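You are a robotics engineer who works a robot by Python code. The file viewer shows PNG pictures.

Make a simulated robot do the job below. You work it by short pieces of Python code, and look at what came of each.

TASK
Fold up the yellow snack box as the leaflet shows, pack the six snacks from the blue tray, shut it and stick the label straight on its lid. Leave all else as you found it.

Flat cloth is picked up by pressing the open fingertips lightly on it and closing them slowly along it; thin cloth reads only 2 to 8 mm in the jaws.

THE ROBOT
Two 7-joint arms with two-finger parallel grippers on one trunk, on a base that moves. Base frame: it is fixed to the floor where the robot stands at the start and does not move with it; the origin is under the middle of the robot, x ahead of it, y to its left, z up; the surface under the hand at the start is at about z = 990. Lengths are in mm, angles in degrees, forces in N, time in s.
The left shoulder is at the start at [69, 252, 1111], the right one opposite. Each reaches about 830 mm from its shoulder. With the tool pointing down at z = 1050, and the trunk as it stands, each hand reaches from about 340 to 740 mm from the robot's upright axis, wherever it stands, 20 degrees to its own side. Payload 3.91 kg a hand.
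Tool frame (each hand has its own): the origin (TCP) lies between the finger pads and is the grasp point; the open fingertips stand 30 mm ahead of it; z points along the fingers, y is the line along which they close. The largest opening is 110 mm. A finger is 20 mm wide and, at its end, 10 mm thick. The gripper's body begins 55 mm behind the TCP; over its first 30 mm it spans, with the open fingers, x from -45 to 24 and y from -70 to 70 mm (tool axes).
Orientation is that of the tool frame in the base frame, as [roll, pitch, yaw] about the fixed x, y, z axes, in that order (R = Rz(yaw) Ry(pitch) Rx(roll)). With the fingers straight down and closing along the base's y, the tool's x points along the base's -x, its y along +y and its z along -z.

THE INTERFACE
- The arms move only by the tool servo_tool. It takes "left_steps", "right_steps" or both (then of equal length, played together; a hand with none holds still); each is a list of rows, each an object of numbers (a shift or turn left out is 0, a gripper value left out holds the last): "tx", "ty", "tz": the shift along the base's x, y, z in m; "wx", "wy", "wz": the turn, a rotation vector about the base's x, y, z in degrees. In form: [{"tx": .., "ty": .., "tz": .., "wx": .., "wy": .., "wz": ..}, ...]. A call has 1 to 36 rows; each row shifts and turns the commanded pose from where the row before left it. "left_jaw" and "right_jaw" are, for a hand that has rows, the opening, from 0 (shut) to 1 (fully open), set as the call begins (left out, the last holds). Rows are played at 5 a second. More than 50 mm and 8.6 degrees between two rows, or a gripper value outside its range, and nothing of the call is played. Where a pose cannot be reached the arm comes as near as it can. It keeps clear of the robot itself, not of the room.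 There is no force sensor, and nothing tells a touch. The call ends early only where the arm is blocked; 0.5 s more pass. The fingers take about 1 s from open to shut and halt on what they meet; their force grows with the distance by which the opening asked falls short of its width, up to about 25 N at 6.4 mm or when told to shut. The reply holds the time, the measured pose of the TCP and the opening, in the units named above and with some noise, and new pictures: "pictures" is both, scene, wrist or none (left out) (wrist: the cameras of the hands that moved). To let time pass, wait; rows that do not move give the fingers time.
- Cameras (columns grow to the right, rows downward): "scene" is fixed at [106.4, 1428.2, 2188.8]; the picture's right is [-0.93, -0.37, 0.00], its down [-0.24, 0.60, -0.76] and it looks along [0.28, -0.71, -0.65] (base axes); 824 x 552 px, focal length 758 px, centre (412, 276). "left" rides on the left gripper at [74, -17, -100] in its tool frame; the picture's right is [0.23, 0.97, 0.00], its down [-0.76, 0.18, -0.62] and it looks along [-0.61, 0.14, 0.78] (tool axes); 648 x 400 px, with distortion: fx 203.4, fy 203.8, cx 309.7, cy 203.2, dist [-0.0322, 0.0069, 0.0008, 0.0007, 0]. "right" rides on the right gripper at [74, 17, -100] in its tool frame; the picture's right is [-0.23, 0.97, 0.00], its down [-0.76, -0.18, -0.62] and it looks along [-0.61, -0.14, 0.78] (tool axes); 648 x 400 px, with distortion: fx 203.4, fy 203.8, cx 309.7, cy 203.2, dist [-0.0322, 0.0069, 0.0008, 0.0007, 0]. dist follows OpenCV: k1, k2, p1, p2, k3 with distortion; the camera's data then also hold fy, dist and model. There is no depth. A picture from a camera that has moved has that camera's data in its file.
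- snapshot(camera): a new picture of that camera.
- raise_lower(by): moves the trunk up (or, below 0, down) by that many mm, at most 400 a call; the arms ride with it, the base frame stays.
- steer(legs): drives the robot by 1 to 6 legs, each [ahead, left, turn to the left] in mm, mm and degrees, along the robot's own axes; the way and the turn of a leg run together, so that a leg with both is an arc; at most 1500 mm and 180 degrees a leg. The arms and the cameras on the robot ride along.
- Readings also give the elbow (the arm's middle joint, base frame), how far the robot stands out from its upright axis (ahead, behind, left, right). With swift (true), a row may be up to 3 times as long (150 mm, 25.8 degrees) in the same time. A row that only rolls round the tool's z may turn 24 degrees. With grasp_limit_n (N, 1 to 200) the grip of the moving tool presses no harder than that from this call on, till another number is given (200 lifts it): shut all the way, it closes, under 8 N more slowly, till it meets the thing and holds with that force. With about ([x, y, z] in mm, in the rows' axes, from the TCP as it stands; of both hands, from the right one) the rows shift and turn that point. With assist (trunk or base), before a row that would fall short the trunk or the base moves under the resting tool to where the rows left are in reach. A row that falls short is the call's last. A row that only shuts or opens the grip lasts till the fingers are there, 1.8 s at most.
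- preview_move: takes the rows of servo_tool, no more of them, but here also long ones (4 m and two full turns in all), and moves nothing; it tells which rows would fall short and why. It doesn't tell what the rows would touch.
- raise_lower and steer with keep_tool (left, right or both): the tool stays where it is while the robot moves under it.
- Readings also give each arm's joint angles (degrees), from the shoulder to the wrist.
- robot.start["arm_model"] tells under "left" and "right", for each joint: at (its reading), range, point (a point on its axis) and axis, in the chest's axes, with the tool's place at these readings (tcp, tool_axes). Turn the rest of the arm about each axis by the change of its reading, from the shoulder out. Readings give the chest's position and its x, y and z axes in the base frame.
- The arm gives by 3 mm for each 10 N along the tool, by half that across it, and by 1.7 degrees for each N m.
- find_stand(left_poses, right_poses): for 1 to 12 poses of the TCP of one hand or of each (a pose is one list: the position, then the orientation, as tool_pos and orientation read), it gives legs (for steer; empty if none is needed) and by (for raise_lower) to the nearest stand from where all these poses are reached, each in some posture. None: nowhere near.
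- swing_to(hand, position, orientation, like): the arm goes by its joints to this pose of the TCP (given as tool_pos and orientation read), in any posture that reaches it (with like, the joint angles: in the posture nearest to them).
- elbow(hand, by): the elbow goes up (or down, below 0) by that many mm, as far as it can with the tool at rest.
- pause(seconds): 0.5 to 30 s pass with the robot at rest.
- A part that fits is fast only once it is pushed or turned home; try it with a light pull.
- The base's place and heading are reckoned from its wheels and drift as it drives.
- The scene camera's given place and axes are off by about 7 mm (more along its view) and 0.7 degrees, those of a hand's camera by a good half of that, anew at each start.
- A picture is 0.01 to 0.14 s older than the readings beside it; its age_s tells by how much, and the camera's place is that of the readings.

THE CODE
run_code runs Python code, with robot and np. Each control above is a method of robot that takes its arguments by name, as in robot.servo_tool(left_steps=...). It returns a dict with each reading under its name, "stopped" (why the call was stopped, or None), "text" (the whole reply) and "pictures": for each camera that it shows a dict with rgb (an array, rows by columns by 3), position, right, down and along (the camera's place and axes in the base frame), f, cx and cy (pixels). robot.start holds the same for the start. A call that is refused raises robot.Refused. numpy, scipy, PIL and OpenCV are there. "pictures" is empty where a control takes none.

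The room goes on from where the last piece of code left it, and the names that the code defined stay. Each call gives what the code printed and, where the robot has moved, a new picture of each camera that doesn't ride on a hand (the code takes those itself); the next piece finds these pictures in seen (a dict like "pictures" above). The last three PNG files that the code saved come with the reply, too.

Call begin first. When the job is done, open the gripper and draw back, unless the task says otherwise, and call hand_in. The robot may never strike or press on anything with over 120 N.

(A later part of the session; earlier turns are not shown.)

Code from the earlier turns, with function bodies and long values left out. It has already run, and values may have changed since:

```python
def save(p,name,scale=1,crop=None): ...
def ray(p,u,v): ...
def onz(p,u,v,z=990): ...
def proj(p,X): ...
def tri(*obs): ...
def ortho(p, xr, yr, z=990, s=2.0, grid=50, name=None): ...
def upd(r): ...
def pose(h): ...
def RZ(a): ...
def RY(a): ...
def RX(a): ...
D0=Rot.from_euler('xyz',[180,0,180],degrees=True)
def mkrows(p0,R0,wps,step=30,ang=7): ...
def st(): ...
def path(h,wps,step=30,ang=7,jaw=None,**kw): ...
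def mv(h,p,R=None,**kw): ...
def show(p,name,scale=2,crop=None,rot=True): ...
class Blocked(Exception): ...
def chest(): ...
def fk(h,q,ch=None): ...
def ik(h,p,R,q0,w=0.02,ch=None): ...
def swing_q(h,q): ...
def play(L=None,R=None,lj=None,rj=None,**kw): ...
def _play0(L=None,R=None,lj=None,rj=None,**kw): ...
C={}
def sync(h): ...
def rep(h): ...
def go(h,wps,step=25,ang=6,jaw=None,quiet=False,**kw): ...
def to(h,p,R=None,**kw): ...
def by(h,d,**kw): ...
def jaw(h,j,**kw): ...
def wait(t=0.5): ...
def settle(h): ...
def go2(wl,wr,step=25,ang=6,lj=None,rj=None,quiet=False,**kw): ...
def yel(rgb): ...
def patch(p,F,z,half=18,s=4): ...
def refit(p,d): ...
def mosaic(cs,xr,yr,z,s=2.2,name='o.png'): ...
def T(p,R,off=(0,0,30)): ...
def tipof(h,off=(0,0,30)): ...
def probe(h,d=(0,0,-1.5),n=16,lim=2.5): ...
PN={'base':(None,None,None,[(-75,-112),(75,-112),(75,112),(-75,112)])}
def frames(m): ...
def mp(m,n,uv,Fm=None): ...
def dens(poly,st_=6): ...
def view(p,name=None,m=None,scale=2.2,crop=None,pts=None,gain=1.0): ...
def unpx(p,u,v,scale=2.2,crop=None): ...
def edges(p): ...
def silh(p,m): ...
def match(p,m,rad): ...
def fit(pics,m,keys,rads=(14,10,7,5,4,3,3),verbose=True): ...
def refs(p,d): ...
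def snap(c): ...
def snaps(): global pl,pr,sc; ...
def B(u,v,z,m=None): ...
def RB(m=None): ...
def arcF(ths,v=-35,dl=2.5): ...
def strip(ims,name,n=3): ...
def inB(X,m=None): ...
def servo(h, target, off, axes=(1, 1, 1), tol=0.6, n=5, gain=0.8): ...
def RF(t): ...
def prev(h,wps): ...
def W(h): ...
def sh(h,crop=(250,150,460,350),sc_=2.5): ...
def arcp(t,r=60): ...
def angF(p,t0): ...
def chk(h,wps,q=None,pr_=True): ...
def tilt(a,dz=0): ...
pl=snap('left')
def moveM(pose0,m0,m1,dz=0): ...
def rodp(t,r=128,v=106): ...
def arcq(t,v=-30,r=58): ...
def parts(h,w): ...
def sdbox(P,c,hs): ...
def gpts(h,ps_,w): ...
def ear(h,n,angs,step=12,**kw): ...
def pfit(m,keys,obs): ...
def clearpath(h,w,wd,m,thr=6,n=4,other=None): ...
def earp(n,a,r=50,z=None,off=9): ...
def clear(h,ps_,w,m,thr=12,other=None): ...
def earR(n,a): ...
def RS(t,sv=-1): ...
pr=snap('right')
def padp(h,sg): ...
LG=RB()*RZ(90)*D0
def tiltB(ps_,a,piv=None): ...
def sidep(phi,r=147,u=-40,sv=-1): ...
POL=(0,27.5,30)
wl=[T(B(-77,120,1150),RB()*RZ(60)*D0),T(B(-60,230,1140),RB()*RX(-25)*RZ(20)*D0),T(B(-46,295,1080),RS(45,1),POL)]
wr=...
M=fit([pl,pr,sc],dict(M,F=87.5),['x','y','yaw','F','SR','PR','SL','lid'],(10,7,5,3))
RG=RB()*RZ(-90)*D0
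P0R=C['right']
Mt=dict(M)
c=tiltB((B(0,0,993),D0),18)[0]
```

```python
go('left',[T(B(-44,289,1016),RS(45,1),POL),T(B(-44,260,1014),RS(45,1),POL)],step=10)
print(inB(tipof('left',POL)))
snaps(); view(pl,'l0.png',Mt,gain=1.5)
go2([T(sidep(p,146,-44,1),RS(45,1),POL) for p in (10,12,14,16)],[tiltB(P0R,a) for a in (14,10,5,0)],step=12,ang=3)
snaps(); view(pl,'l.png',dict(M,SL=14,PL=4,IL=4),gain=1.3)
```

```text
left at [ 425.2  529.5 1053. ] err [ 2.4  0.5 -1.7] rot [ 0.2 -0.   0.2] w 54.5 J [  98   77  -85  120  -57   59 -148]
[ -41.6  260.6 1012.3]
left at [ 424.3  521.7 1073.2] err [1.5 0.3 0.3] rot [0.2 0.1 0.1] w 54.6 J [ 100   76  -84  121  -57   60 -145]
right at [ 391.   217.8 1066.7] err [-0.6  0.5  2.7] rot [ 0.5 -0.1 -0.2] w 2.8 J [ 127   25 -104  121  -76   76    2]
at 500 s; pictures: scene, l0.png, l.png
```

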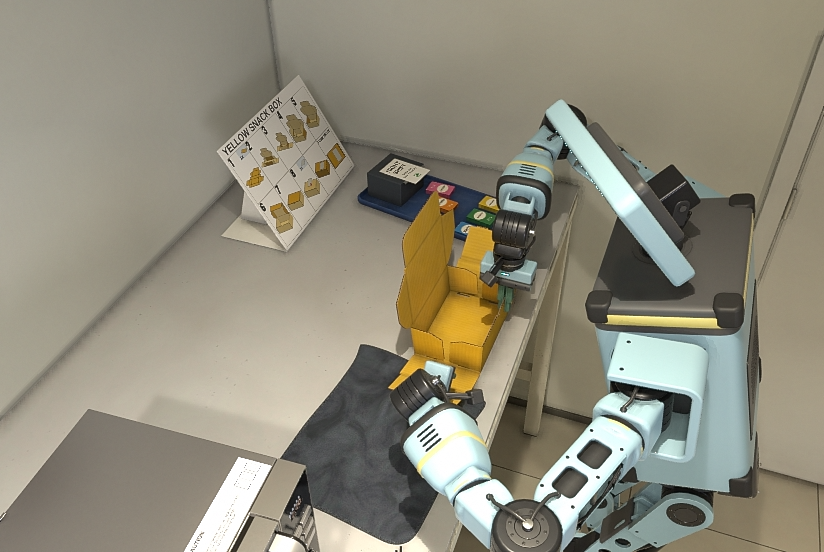

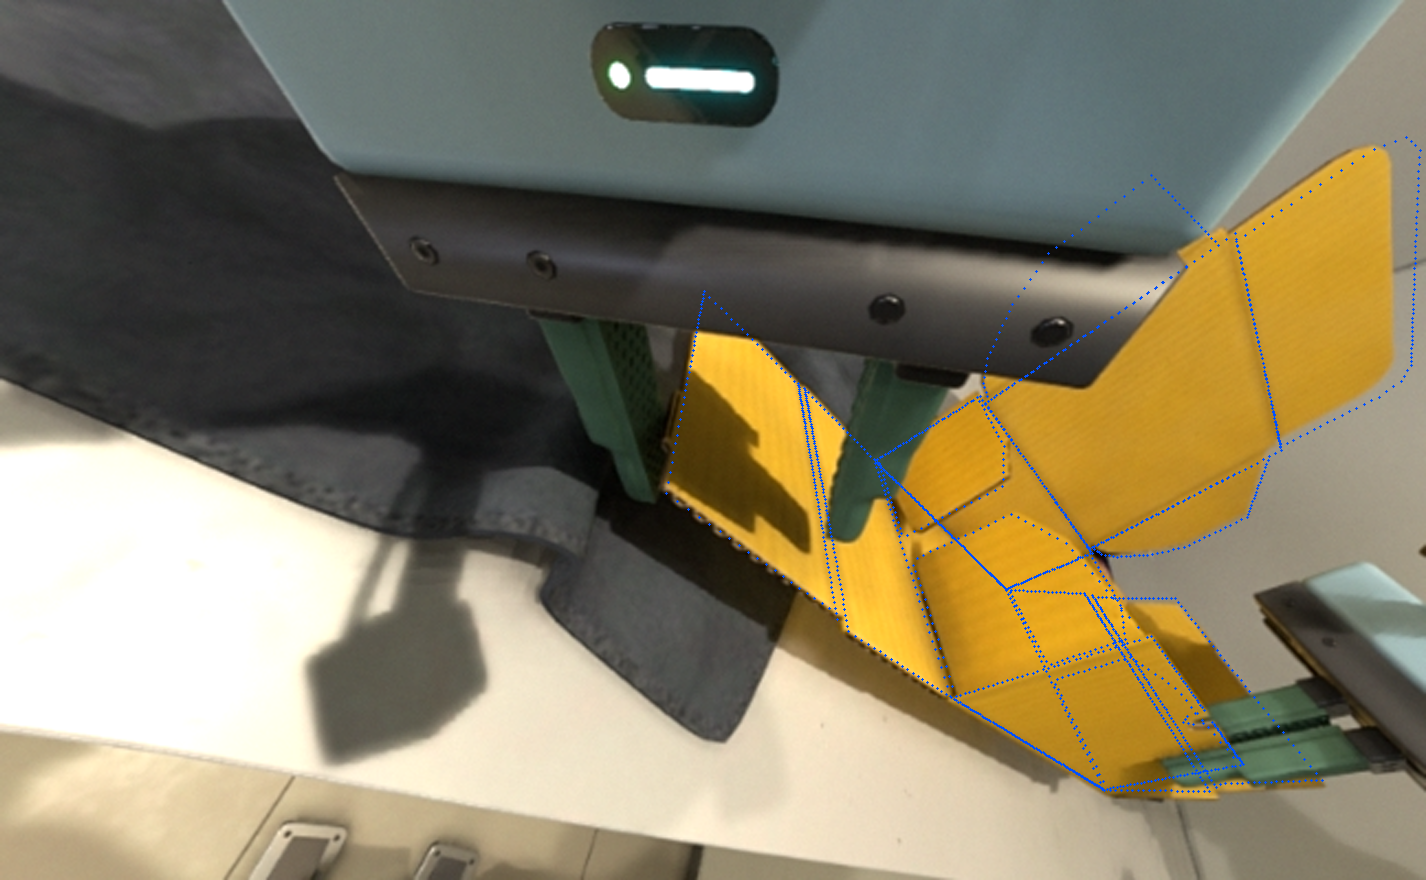

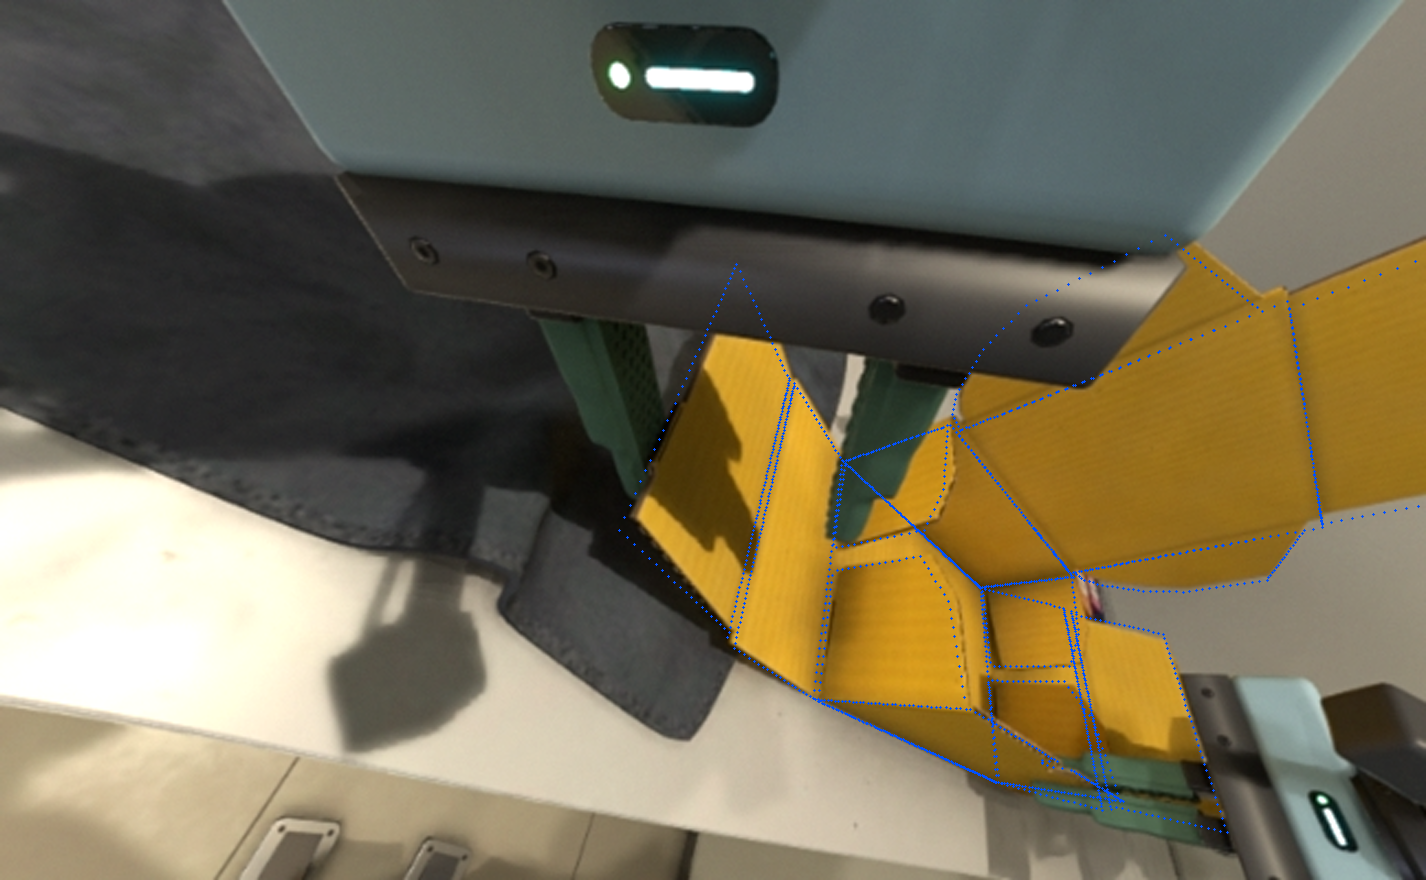

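```python
for ph,r in ((78,122),(84,120),(88,120),(92,118)):
    print(ph,clear('left',T(sidep(ph,r,-42,1),RS(45,1),POL),55,dict(M,F=90,SL=min(ph-7,90),PL=8,IL=8),20,other=('right',C['right'],3)))
go('left',[T(sidep(p,r,-42,1),RS(45,1),POL) for p,r in((24,143),(32,140),(40,137),(50,134),(60,130),(70,126),(79,122))],step=12)
snaps(); view(pl,'l.png',dict(M,F=90,SL=70,PL=11,IL=11)); view(pr,'r.png',dict(M,F=90,SL=70,PL=11,IL=11))
```

```text
78 ['f+tip/IL -1', 'f+/IL 13']
84 ['f+tip/IL 0', 'f+/IL 15', 'f-tip/OTHER 20']
88 ['f+tip/IL -0', 'f+/IL 16', 'f-tip/OTHER 11']
92 ['f+tip/IL -2', 'f+/IL 17', 'f-tip/OTHER 3', 'f-/OTHER 16']
left at [ 425.6  404.6 1151.9] err [ 1.1  0.3 -0.5] rot [0.2 0.1 0.1] w 54.5 J [ 114   59  -84  124  -61   57 -118]
at 503 s; pictures: scene, l.png, r.png
```

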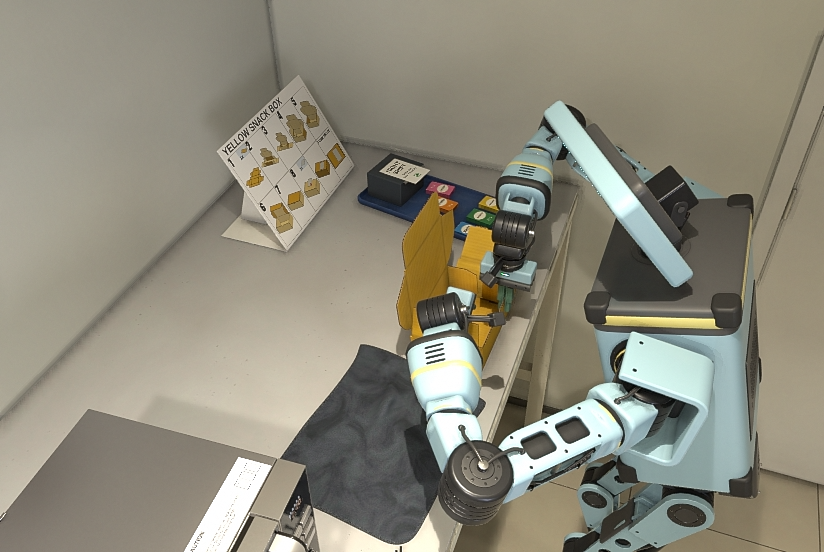

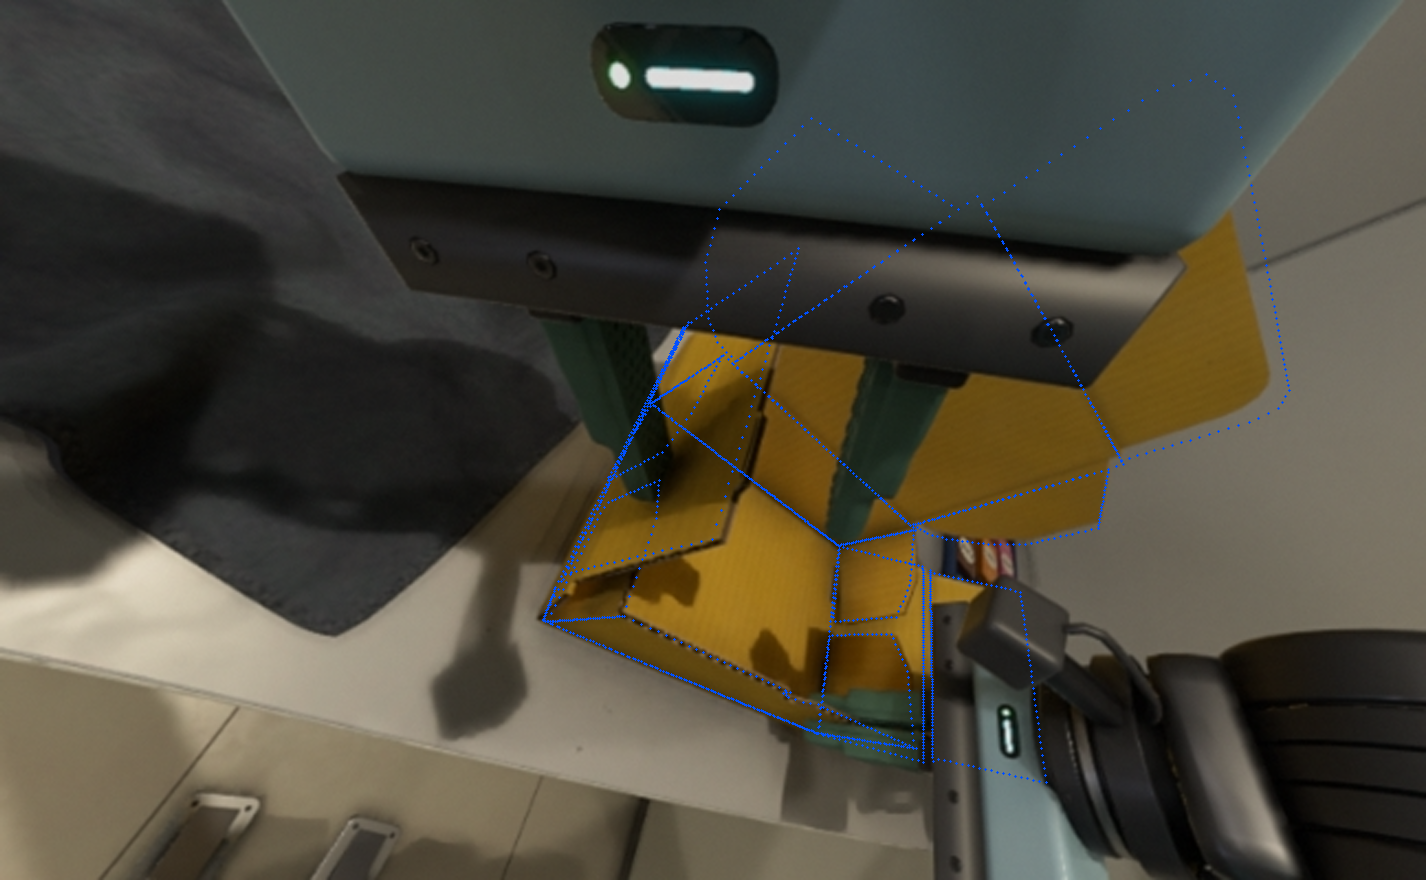

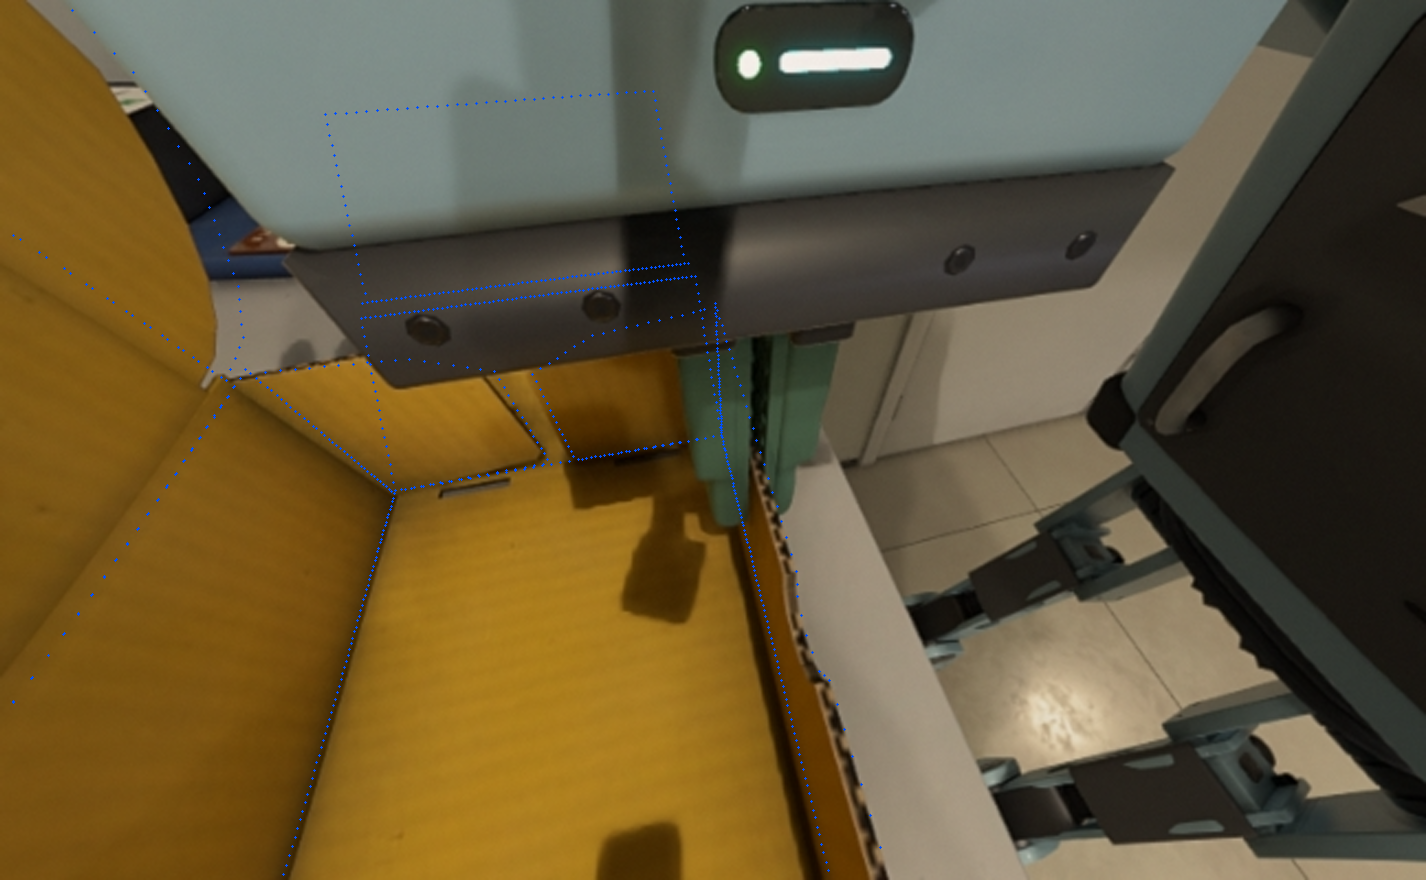

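```python
go('left',[T(sidep(p,r,-42,1),RS(45,1),POL) for p,r in((88,119),)],step=10)
go('left',[T(sidep(p,r,-42,1),RS(45,1),POL) for p,r in((79,122),(70,126),(60,132),(50,142),(42,155),(40,185),(48,215))],step=15)
snaps()
M=fit([pl,pr,sc],dict(M,F=90,SL=48,PL=4,IL=2,B=86,lid=-4),['x','y','yaw','B','SR','PR','SL','PL','lid'],(12,8,5,3))
view(pl,'l.png',M);view(sc,'c.png',M,4,(370,180,560,440))
for n in ('SL','PL','IL','BL','FL','WL','tuck','lid','B','F'): print(n,PN[n][:3],np.round(np.array(PN[n][3]),1).tolist())
```

```text
left at [ 426.6  385.  1153.2] err [ 2.1 -0.2  1.6] rot [ 0.2 -0.   0.2] w 54.6 J [ 114   56  -84  124  -63   56 -115]
left at [ 425.8  524.4 1192.1] err [ 1.  -0.5 -0.3] rot [0.2 0.1 0.1] w 54.6 J [ 116   74  -79  117  -48   73 -135]
{'x': 465.9, 'y': 265.1, 'yaw': 0.0, 'z': 993, 'F': 90, 'B': 83.4, 'lid': 0.8, 'WL': 7.3, 'pitch': 0, 'roll': 0, 'SL': 45.5, 'FL': 91, 'FR': 90, 'BL': 86, 'BR': 90, 'SR': 40.3, 'PR': 2.8, 'IR': 1, 'PL': 6.6, 'IL': 2} res 0.68 {'base': 142, 'F': 148, 'B': 19, 'lid': 8, 'tuck': 122, 'FL': 3, 'BL': 23, 'SL': 99, 'PL': 43, 'IL': 88, 'WL': 77, 'BR': 14, 'SR': 8, 'PR': 5, 'IR': 66, 'WR': 105}
SL ('base', (0, 112), (1, 0)) [[-75, 112], [-75, 190], [75, 190], [75, 112]]
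PL ('SL', (0, 190), (1, 0)) [[-73.0, 190.0], [-73.0, 196.5], [73.0, 196.5], [73.0, 190.0]]
IL ('PL', (0, 196.5), (1, 0)) [[-71.0, 196.5], [-69.0, 274.0], [69.0, 274.0], [71.0, 196.5]]
BL ('B', (0, 110.5), (1, 0)) [[77.0, 110.5], [77.0, 177.0], [80.0, 180.0], [135.0, 180.0], [146.0, 157.0], [150.0, 110.5]]
FL ('F', (0, 110.5), (1, 0)) [[-77.0, 110.5], [-77.0, 177.0], [-80.0, 180.0], [-132.5, 180.0], [-146.0, 155.0], [-151.0, 110.5]]
WL ('lid', (0, 103), (1, 0)) [[154, 103], [157, 120], [166, 135], [190, 158], [214, 171], [264, 171], [288, 103]]
tuck ('lid', (296, 0), (0, -1)) [[296, -98], [355, -98], [367, -93], [372, -81], [372, 81], [367, 93], [355, 98], [296, 98]]
lid ('B', (151.5, 0), (0, -1)) [[151.5, -103.0], [296.0, -103.0], [296.0, 103.0], [151.5, 103.0]]
B ('base', (75, 0), (0, -1)) [[75.0, -110.5], [151.5, -110.5], [151.5, 110.5], [75.0, 110.5]]
F ('base', (-75, 0), (0, 1)) [[-75.0, -110.5], [-152.5, -110.5], [-152.5, -11.0], [-145.0, -8.0], [-142.0, 0.0], [-145.0, 8.0], [-152.5, 11.0], [-152.5, 110.5], [-75.0, 110.5]]
at 507 s; pictures: scene, l.png, c.png
```

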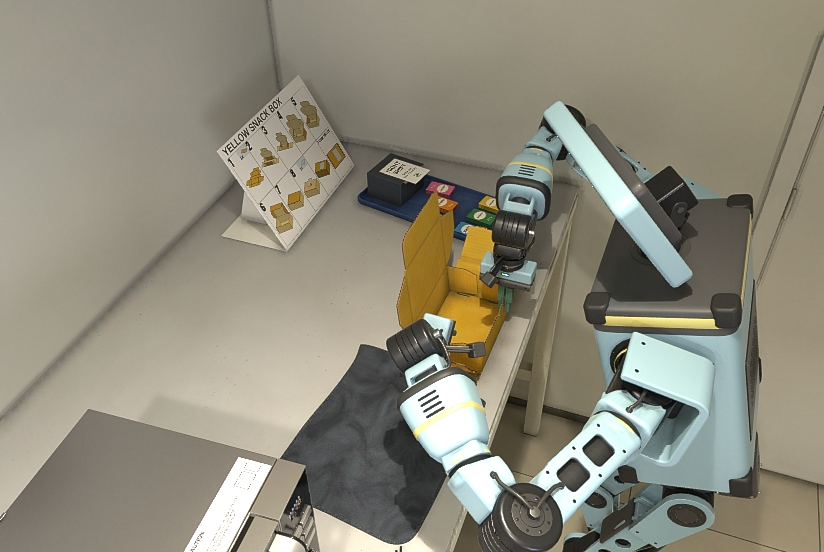

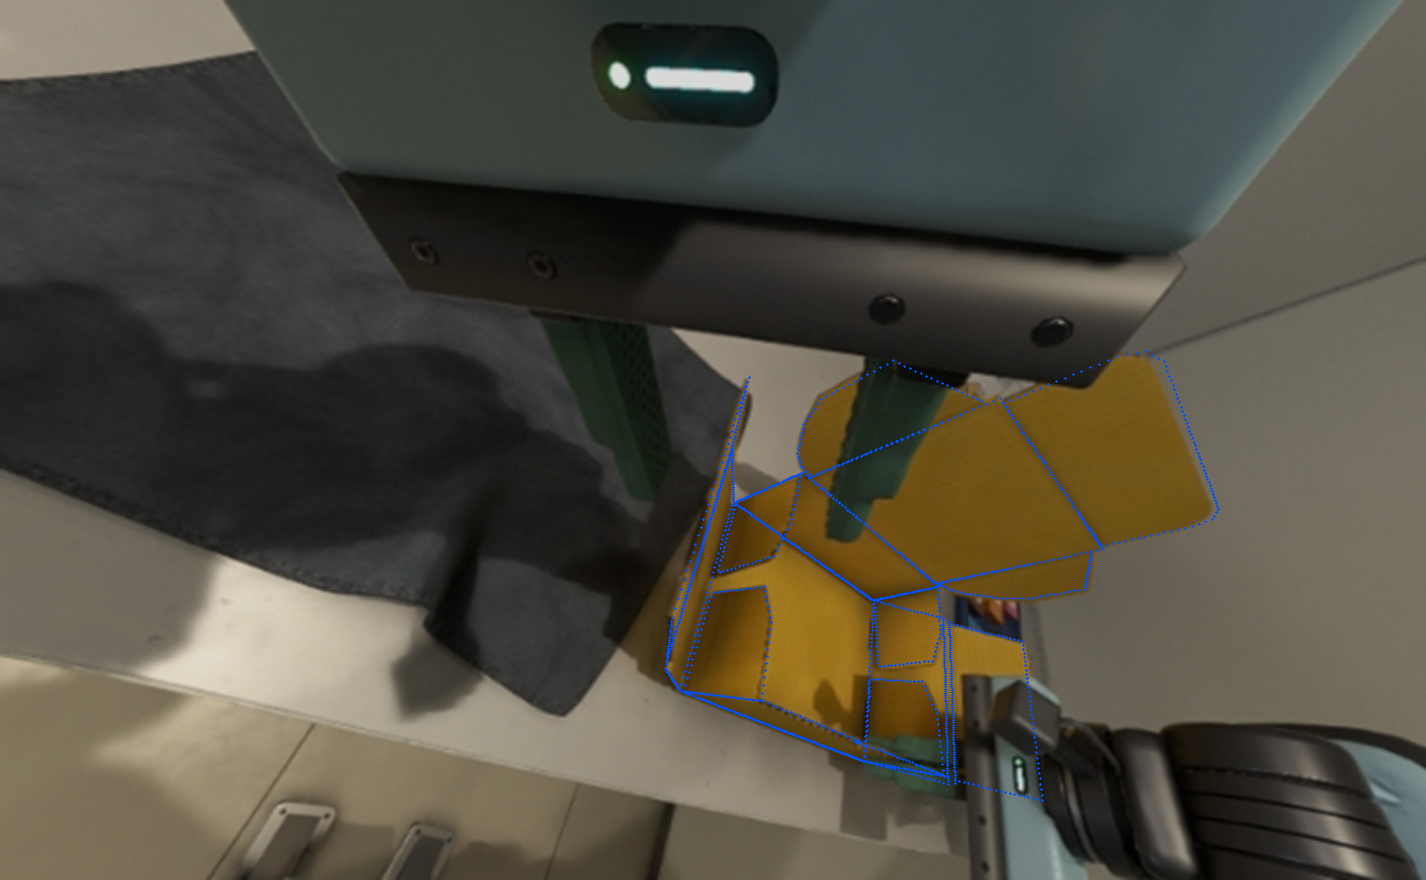

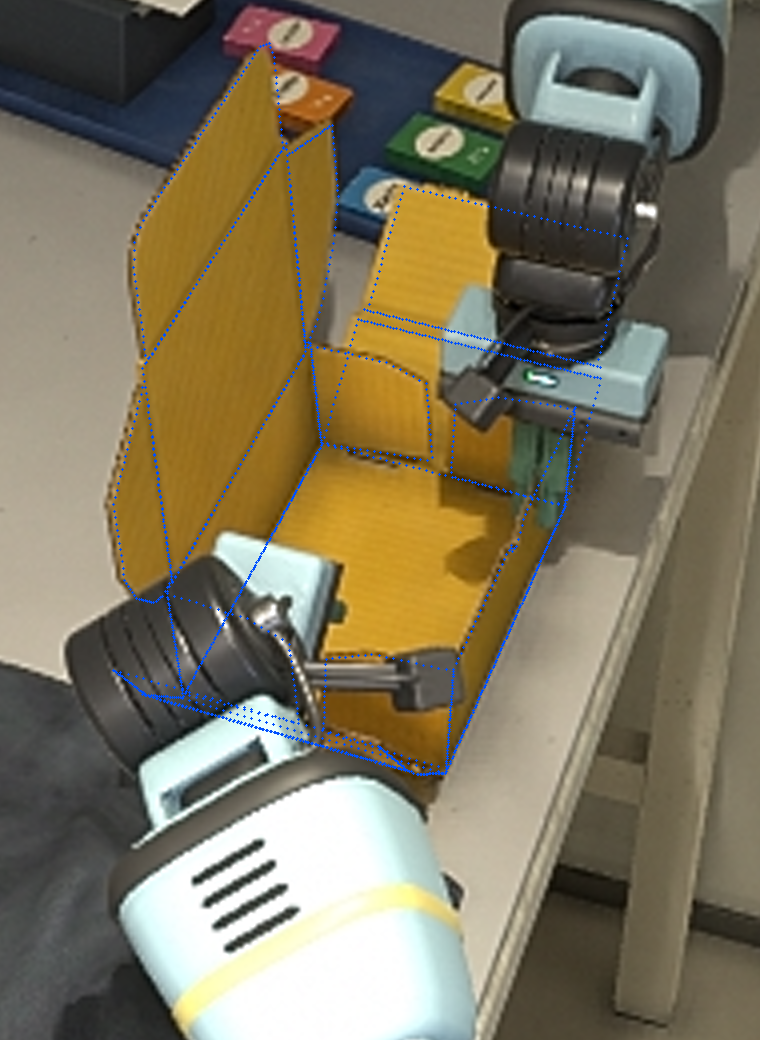

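```python
jaw('right',0.3)
go('right',[T(B(-75,-50,1100),RG)],step=20)
sync('right')
snaps()
M=fit([pl,pr,sc],dict(M),['x','y','yaw','F','B','SR','SL','PL','lid'],(8,5,3))
RH4=RB()*RX(8)*RZ(-90)*D0
wr=[T(B(0,-70,1100),RH4),T(B(0,-62,1010),RH4),T(B(0,-62,989),RH4)]
chk('right',wr); clearpath('right',wr,110,M,6,n=2)
def rollp(al,r,sv=1):
    # al: inner panel direction, measured from straight down (180 = straight up), towards the inside
    a=np.radians(al); return sv*(108.5-r*np.sin(a)),1072-r*np.cos(a)
for al in (180,150,120,90,60,30,0):
    v,z=rollp(al,57)
    wd=66 if al>=90 else max(8,116-v+1.2)
    ps_=T(B(0,v-1.2 if al<=90 else v+10,z+1),RB()*D0,(0,-wd/2,30))
    print(al,round(v),round(z),wd,clear('left',ps_,wd,dict(M,SL=90,PL=(180-al)/2,IL=(180-al)/2),12,other=('right',wr[-1],110)))
```

```text
right at [ 388.8  216.3 1131.8] err [-2.1  1.3  1.8] rot [-0.1 -0.1  0.2] w 32.2 J [134  26 -98 119 -67  82  -1]
{'x': 465.8, 'y': 265.4, 'yaw': 0.0, 'z': 993, 'F': 90.9, 'B': 83.6, 'lid': 0.5, 'WL': 7.3, 'pitch': 0, 'roll': 0, 'SL': 45.6, 'FL': 91, 'FR': 90, 'BL': 86, 'BR': 90, 'SR': 41.2, 'PR': 2.8, 'IR': 1, 'PL': 6.3, 'IL': 2} res 0.64 {'base': 151, 'F': 205, 'B': 23, 'lid': 8, 'tuck': 121, 'FL': 4, 'BL': 23, 'SL': 99, 'PL': 42, 'IL': 88, 'WL': 77, 'FR': 4, 'BR': 15, 'SR': 68, 'PR': 7, 'IR': 113, 'WR': 116}
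[129  32 -98 108 -69  80 -16] err 0.0 elbow [ 354. -123. 1320.] wrist [ 466.  165. 1318.]
[ 121   31 -104  111  -79   72  -13] err 0.0 elbow [ 370. -116. 1279.] wrist [ 466.  173. 1228.]
[ 119   31 -106  111  -82   70  -13] err 0.0 elbow [ 372. -115. 1269.] wrist [ 466.  173. 1207.]
wp 1 1.0 ['f-/F 1']
wp 2 0.5 ['f+tip/base 5', 'f-tip/base 5', 'f-/F 1', 'f+/B 6']
wp 2 1.0 ['f+tip/base -4', 'f-tip/base -4', 'f-/F 1', 'body/F 4', 'f+/B 5', 'bump/FR 4', 'bump/BR 0', 'table -3']
180 108 1129 66 ['f-tip/IL -4', 'f-/IL -0']
150 80 1121 66 ['f-tip/IL -2', 'f-/IL 3']
120 59 1100 66 ['f-tip/IL -1']
90 52 1072 66 ['f+tip/SL 5', 'f+tip/PL 5', 'f+tip/IL 9', 'f-tip/IL -3', 'f-/OTHER 3', 'body/OTHER -10']
60 59 1044 58.063448015713 ['f+tip/FL 7', 'f+tip/BL 1', 'f+/BL 10', 'f+tip/SL 4', 'f+/SL 4', 'f+tip/PL 4', 'f+/PL 4', 'f+tip/IL 11', 'f+/IL 10', 'f-tip/IL -0', 'f-/OTHER 11', 'body/OTHER -10']
30 80 1023 37.2 ['f+tip/FL 7', 'f+/FL 7', 'f+tip/BL 1', 'f+/BL 2', 'f+tip/SL 4', 'f+/SL 4', 'f+/PL 4', 'f+/IL 10', 'f-tip/IL -1', 'f-/IL 12', 'body/OTHER -2']
0 108 1015 8.7 ['f+tip/FL 7', 'f+/FL 7', 'f-tip/FL 2', 'f-/FL 2', 'f+tip/BL 1', 'f+/BL 1', 'f-tip/BL 8', 'f-/BL 8', 'f+tip/SL 4', 'f+/SL 4', 'f-tip/SL 5', 'f-/SL 5', 'f+/PL 4', 'f-/PL -2', 'f+tip/IL 10', 'f+/IL 10', 'f-tip/IL -2', 'f-/IL -2']
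at 510 s; pictures: scene
```

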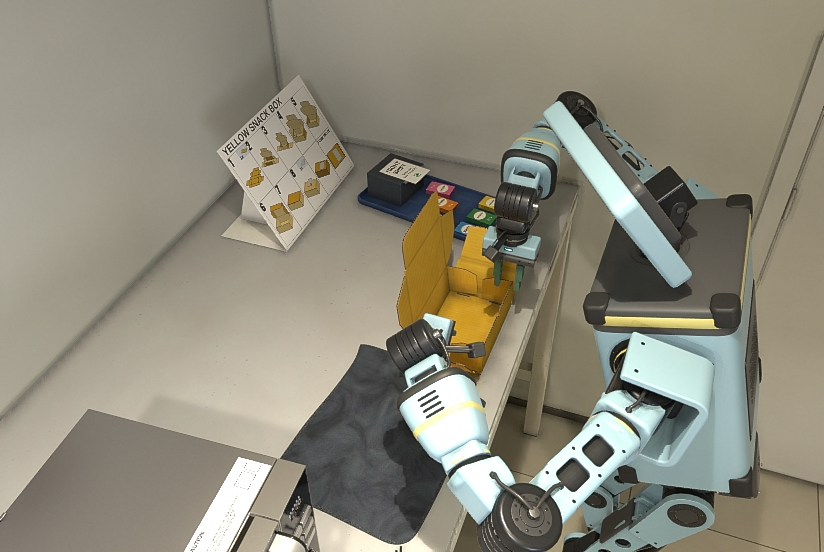

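```python
def rollpose(al,r,t,wd,sv=1,u=0):
    v,z=rollp(al,r,sv); a=np.radians(al)
    # surface point on the outer face of the inner panel
    v-=sv*1.2*np.cos(a); z-=-1.2*np.sin(a)
    off=(0,-sv*(wd/2+(10 if al>90+t else 0)),30)
    return T(B(u,v,z),RS(t,sv),off)
wrh=T(B(0,-62,989),RH4)
for al,t,wd in ((150,25,66),(120,22,66),(105,20,66),(90,18,66),(75,16,66),(60,13,60),(45,9,50),(30,5,38),(15,0,24),(0,0,9)):
    ps_=rollpose(al,53,t,wd)
    print(al,t,'outer pad',np.round(inB(ps_[0]+ps_[1].apply([0,wd/2,30])),0),[c for c in clear('left',ps_,wd,dict(M,SL=90,PL=(180-al)/2,IL=(180-al)/2),20,other=('right',wrh,110)) if c[0]!='f' or 'OTHER' in c])
```

```text
150 25 outer pad [   0.  152. 1086.] []
120 22 outer pad [  -0.  134. 1071.] []
105 20 outer pad [   0.  120. 1064.] []
90 18 outer pad [   0.  118. 1053.] []
75 16 outer pad [   0.  120. 1041.] []
60 13 outer pad [  -0.  120. 1033.] ['body/OTHER 15']
45 9 outer pad [  -0.  120. 1028.] ['body/OTHER 10']
30 5 outer pad [  -0.  119. 1023.] ['body/OTHER 9']
15 0 outer pad [   0.  118. 1021.] ['body/OTHER 7']
0 0 outer pad [  -0.  116. 1019.] ['body/OTHER 13']
at 510 s; pictures: none, as the robot has not moved
```

```python
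go('right',[T(B(3,-70,1105),RH4)],step=25,jaw=1)
print(inB(tipof('right')))
e=inB(tipof('right'))-np.array([3,-70,1105])
go('right',[T(B(3-e[0],-64-e[1],1040),RH4),T(B(3-e[0],-62-e[1],1005),RH4)],step=15)
print(inB(tipof('right')))
snaps(); view(pr,'r.png',M)
e=inB(tipof('right'))
by('right',[0,0,989.5-e[2]],step=6)
print(inB(tipof('right')))
snaps(); view(pl,'l.png',M)
```

```text
right at [ 467.5  190.8 1135. ] err [-1.3 -0.5  0.3] rot [ 0.3  0.1 -0.1] w 109.7 J [128  32 -98 107 -69  80 -17]
[   1.6  -70.3 1105.3]
right at [ 471.   197.9 1033. ] err [ 0.8 -1.7 -1.7] rot [ 0.3  0.1 -0.1] w 109.7 J [ 120   31 -104  109  -80   71  -14]
[   5.1  -63.2 1003.3]
right at [ 472.3  197.3 1024.1] err [ 2.1 -2.3  3.2] rot [ 0.3 -0.  -0.1] w 109.4 J [ 119   31 -105  109  -81   70  -14]
[  6.5 -63.8 994.4]
at 514 s; pictures: scene, r.png, l.png
```

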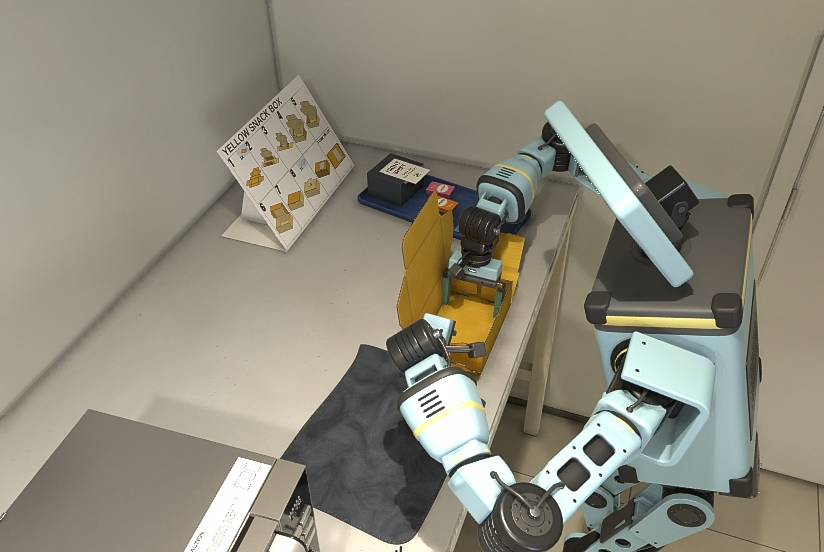

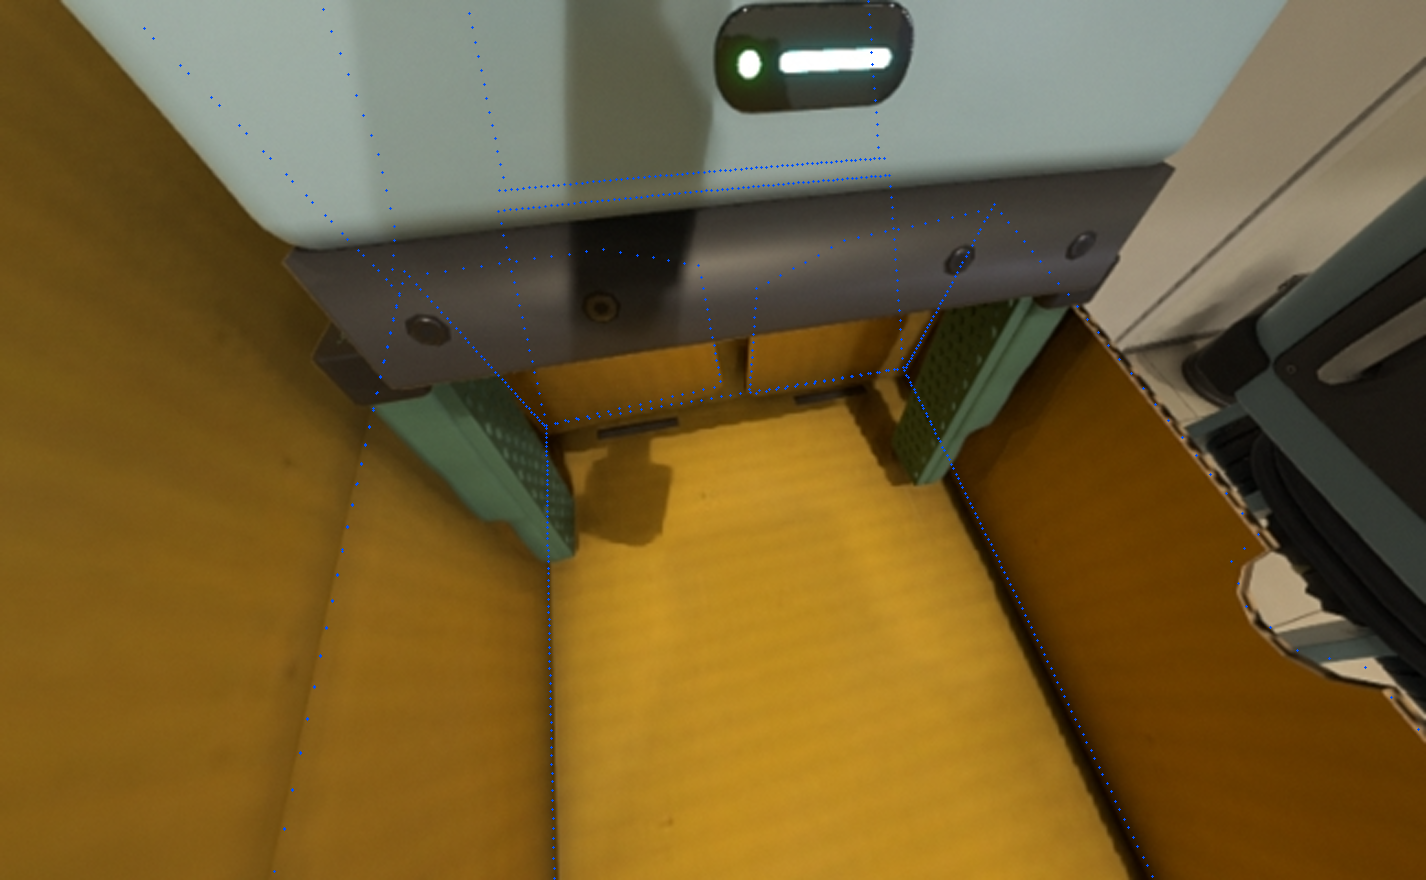

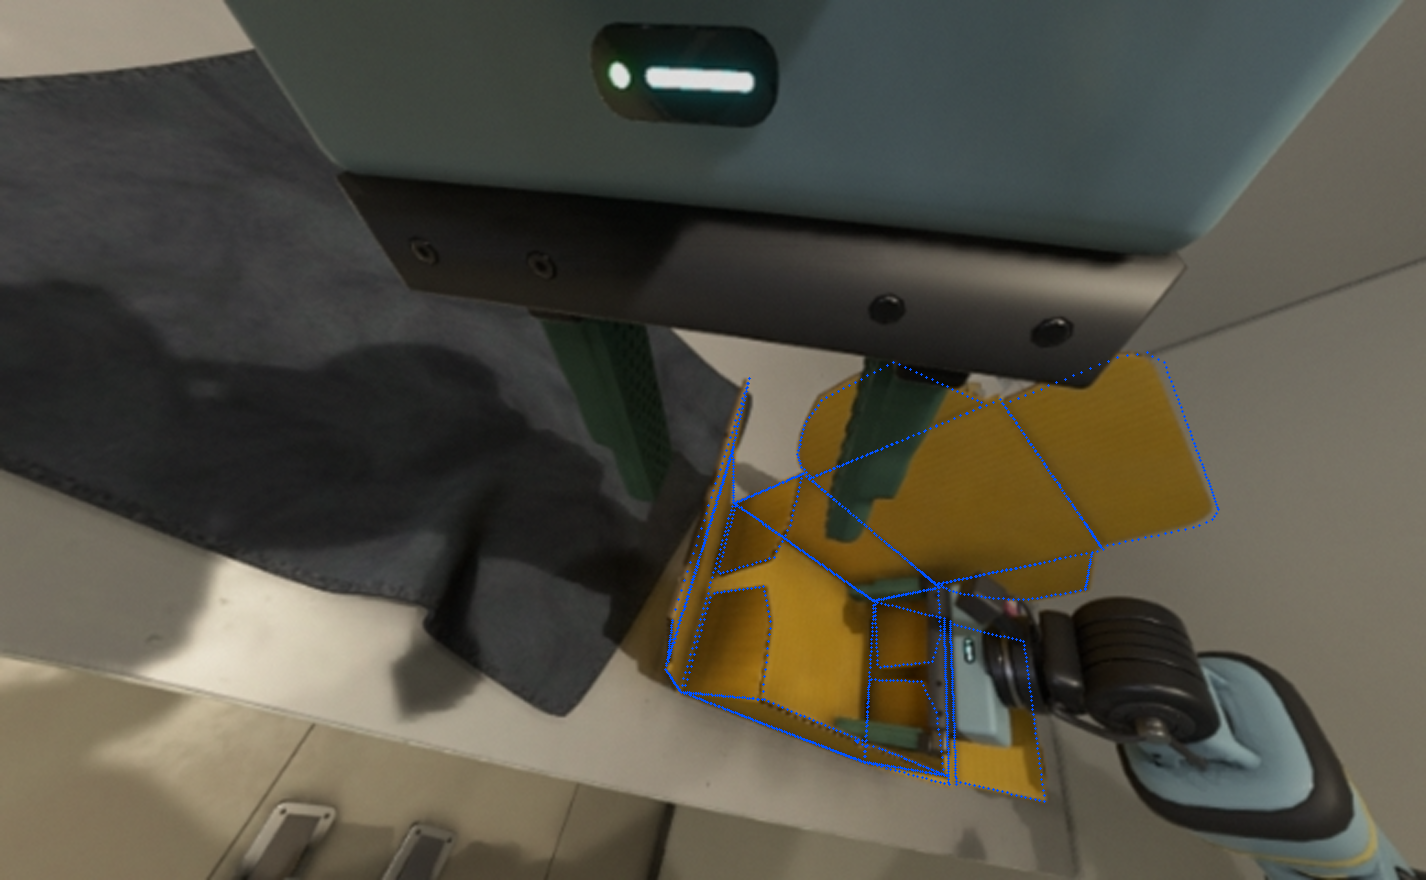

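```python
by('right',[0,0,9],step=6); by('right',[-5,1.5,0],step=6); print(inB(tipof('right')))
by('right',[0,0,-9],step=5); print(inB(tipof('right')))
def IOF(wd,sv=1): return (0,-sv*(wd/2+10),30)
wl=[T(B(-20,250,1160),RS(38,1),IOF(66)),T(B(0,245,1110),RS(35,1),IOF(66)),T(B(0,218,1094),RS(35,1),IOF(66))]
chk('left',wl); clearpath('left',wl,66,M,8,other=('right',C['right'],110))
go('left',wl,step=20,jaw=0.6)
print(inB(tipof('left',IOF(66))))
snaps(); view(pl,'l.png',M)
```

```text
right at [ 470.5  197.9 1029.7] err [ 0.3 -1.7 -0.2] rot [ 0.3 -0.  -0.1] w 109.7 J [ 120   31 -105  109  -80   71  -14]
right at [ 466.6  200.6 1030.4] err [ 1.4 -0.5  0.5] rot [ 0.3 -0.  -0.1] w 109.7 J [ 120   31 -105  110  -81   71  -13]
[   0.8  -60.5 1000.7]
right at [ 465.8  199.8 1024.6] err [ 0.6 -1.3  3.7] rot [ 0.3 -0.  -0.1] w 109.7 J [ 119   31 -105  110  -81   70  -13]
[ -0.  -61.3 994.9]
[ 114   75  -82  112  -53   79 -141] err 0.0 elbow [ 194.  848. 1234.] wrist [ 445.  685. 1307.]
[ 110   72  -85  111  -59   75 -143] err 0.0 elbow [ 211.  842. 1226.] wrist [ 465.  672. 1266.]
[ 109   70  -86  113  -61   71 -139] err 0.0 elbow [ 224.  835. 1223.] wrist [ 465.  645. 1250.]
left at [ 466.1  535.6 1092.2] err [ 0.5 -0.3 -1.7] rot [0.1 0.2 0.1] w 65.6 J [ 110   69  -87  113  -61   71 -139]
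[   0.5  217.7 1092.2]
at 518 s; pictures: scene, l.png
```

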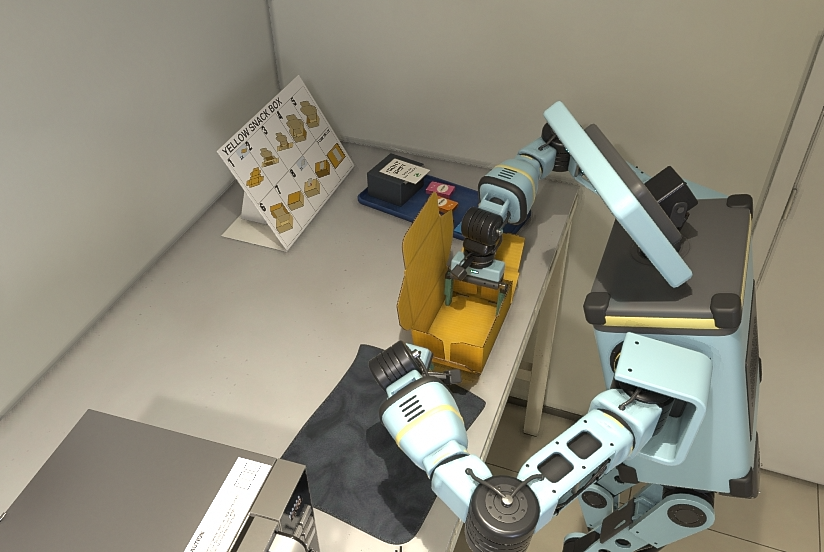

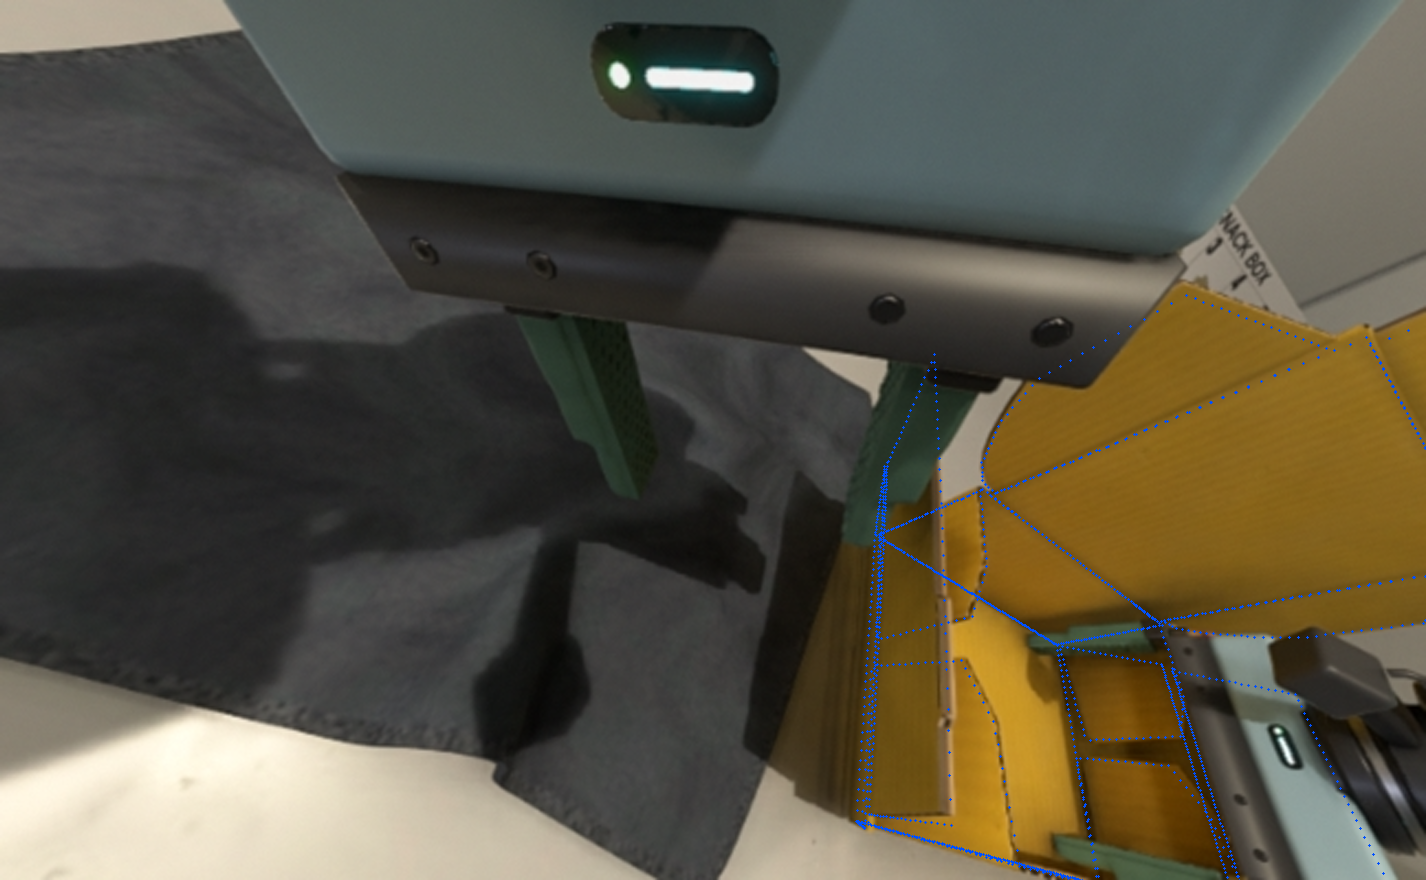

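```python
wl=[T(B(0,v,z),RS(t,1),IOF(66)) for v,z,t in ((200,1094,35),(173,1110,33),(135,1121,30),(111,1122,28))]+[rollpose(150,54,25,66),rollpose(135,54,23,66)]
go('left',wl,step=12)
snaps(); view(pl,'l.png',dict(M,SL=90,PL=22,IL=23)); view(sc,'c.png',dict(M,SL=90,PL=22,IL=23),4,(370,180,560,440))
```

```text
left at [ 467.5  389.  1121.1] err [ 1.8  1.1 -0.7] rot [ 0.2 -0.2 -0. ] w 65.2 J [ 118   43  -88  113  -72   74 -110]
at 522 s; pictures: scene, l.png, c.png
```

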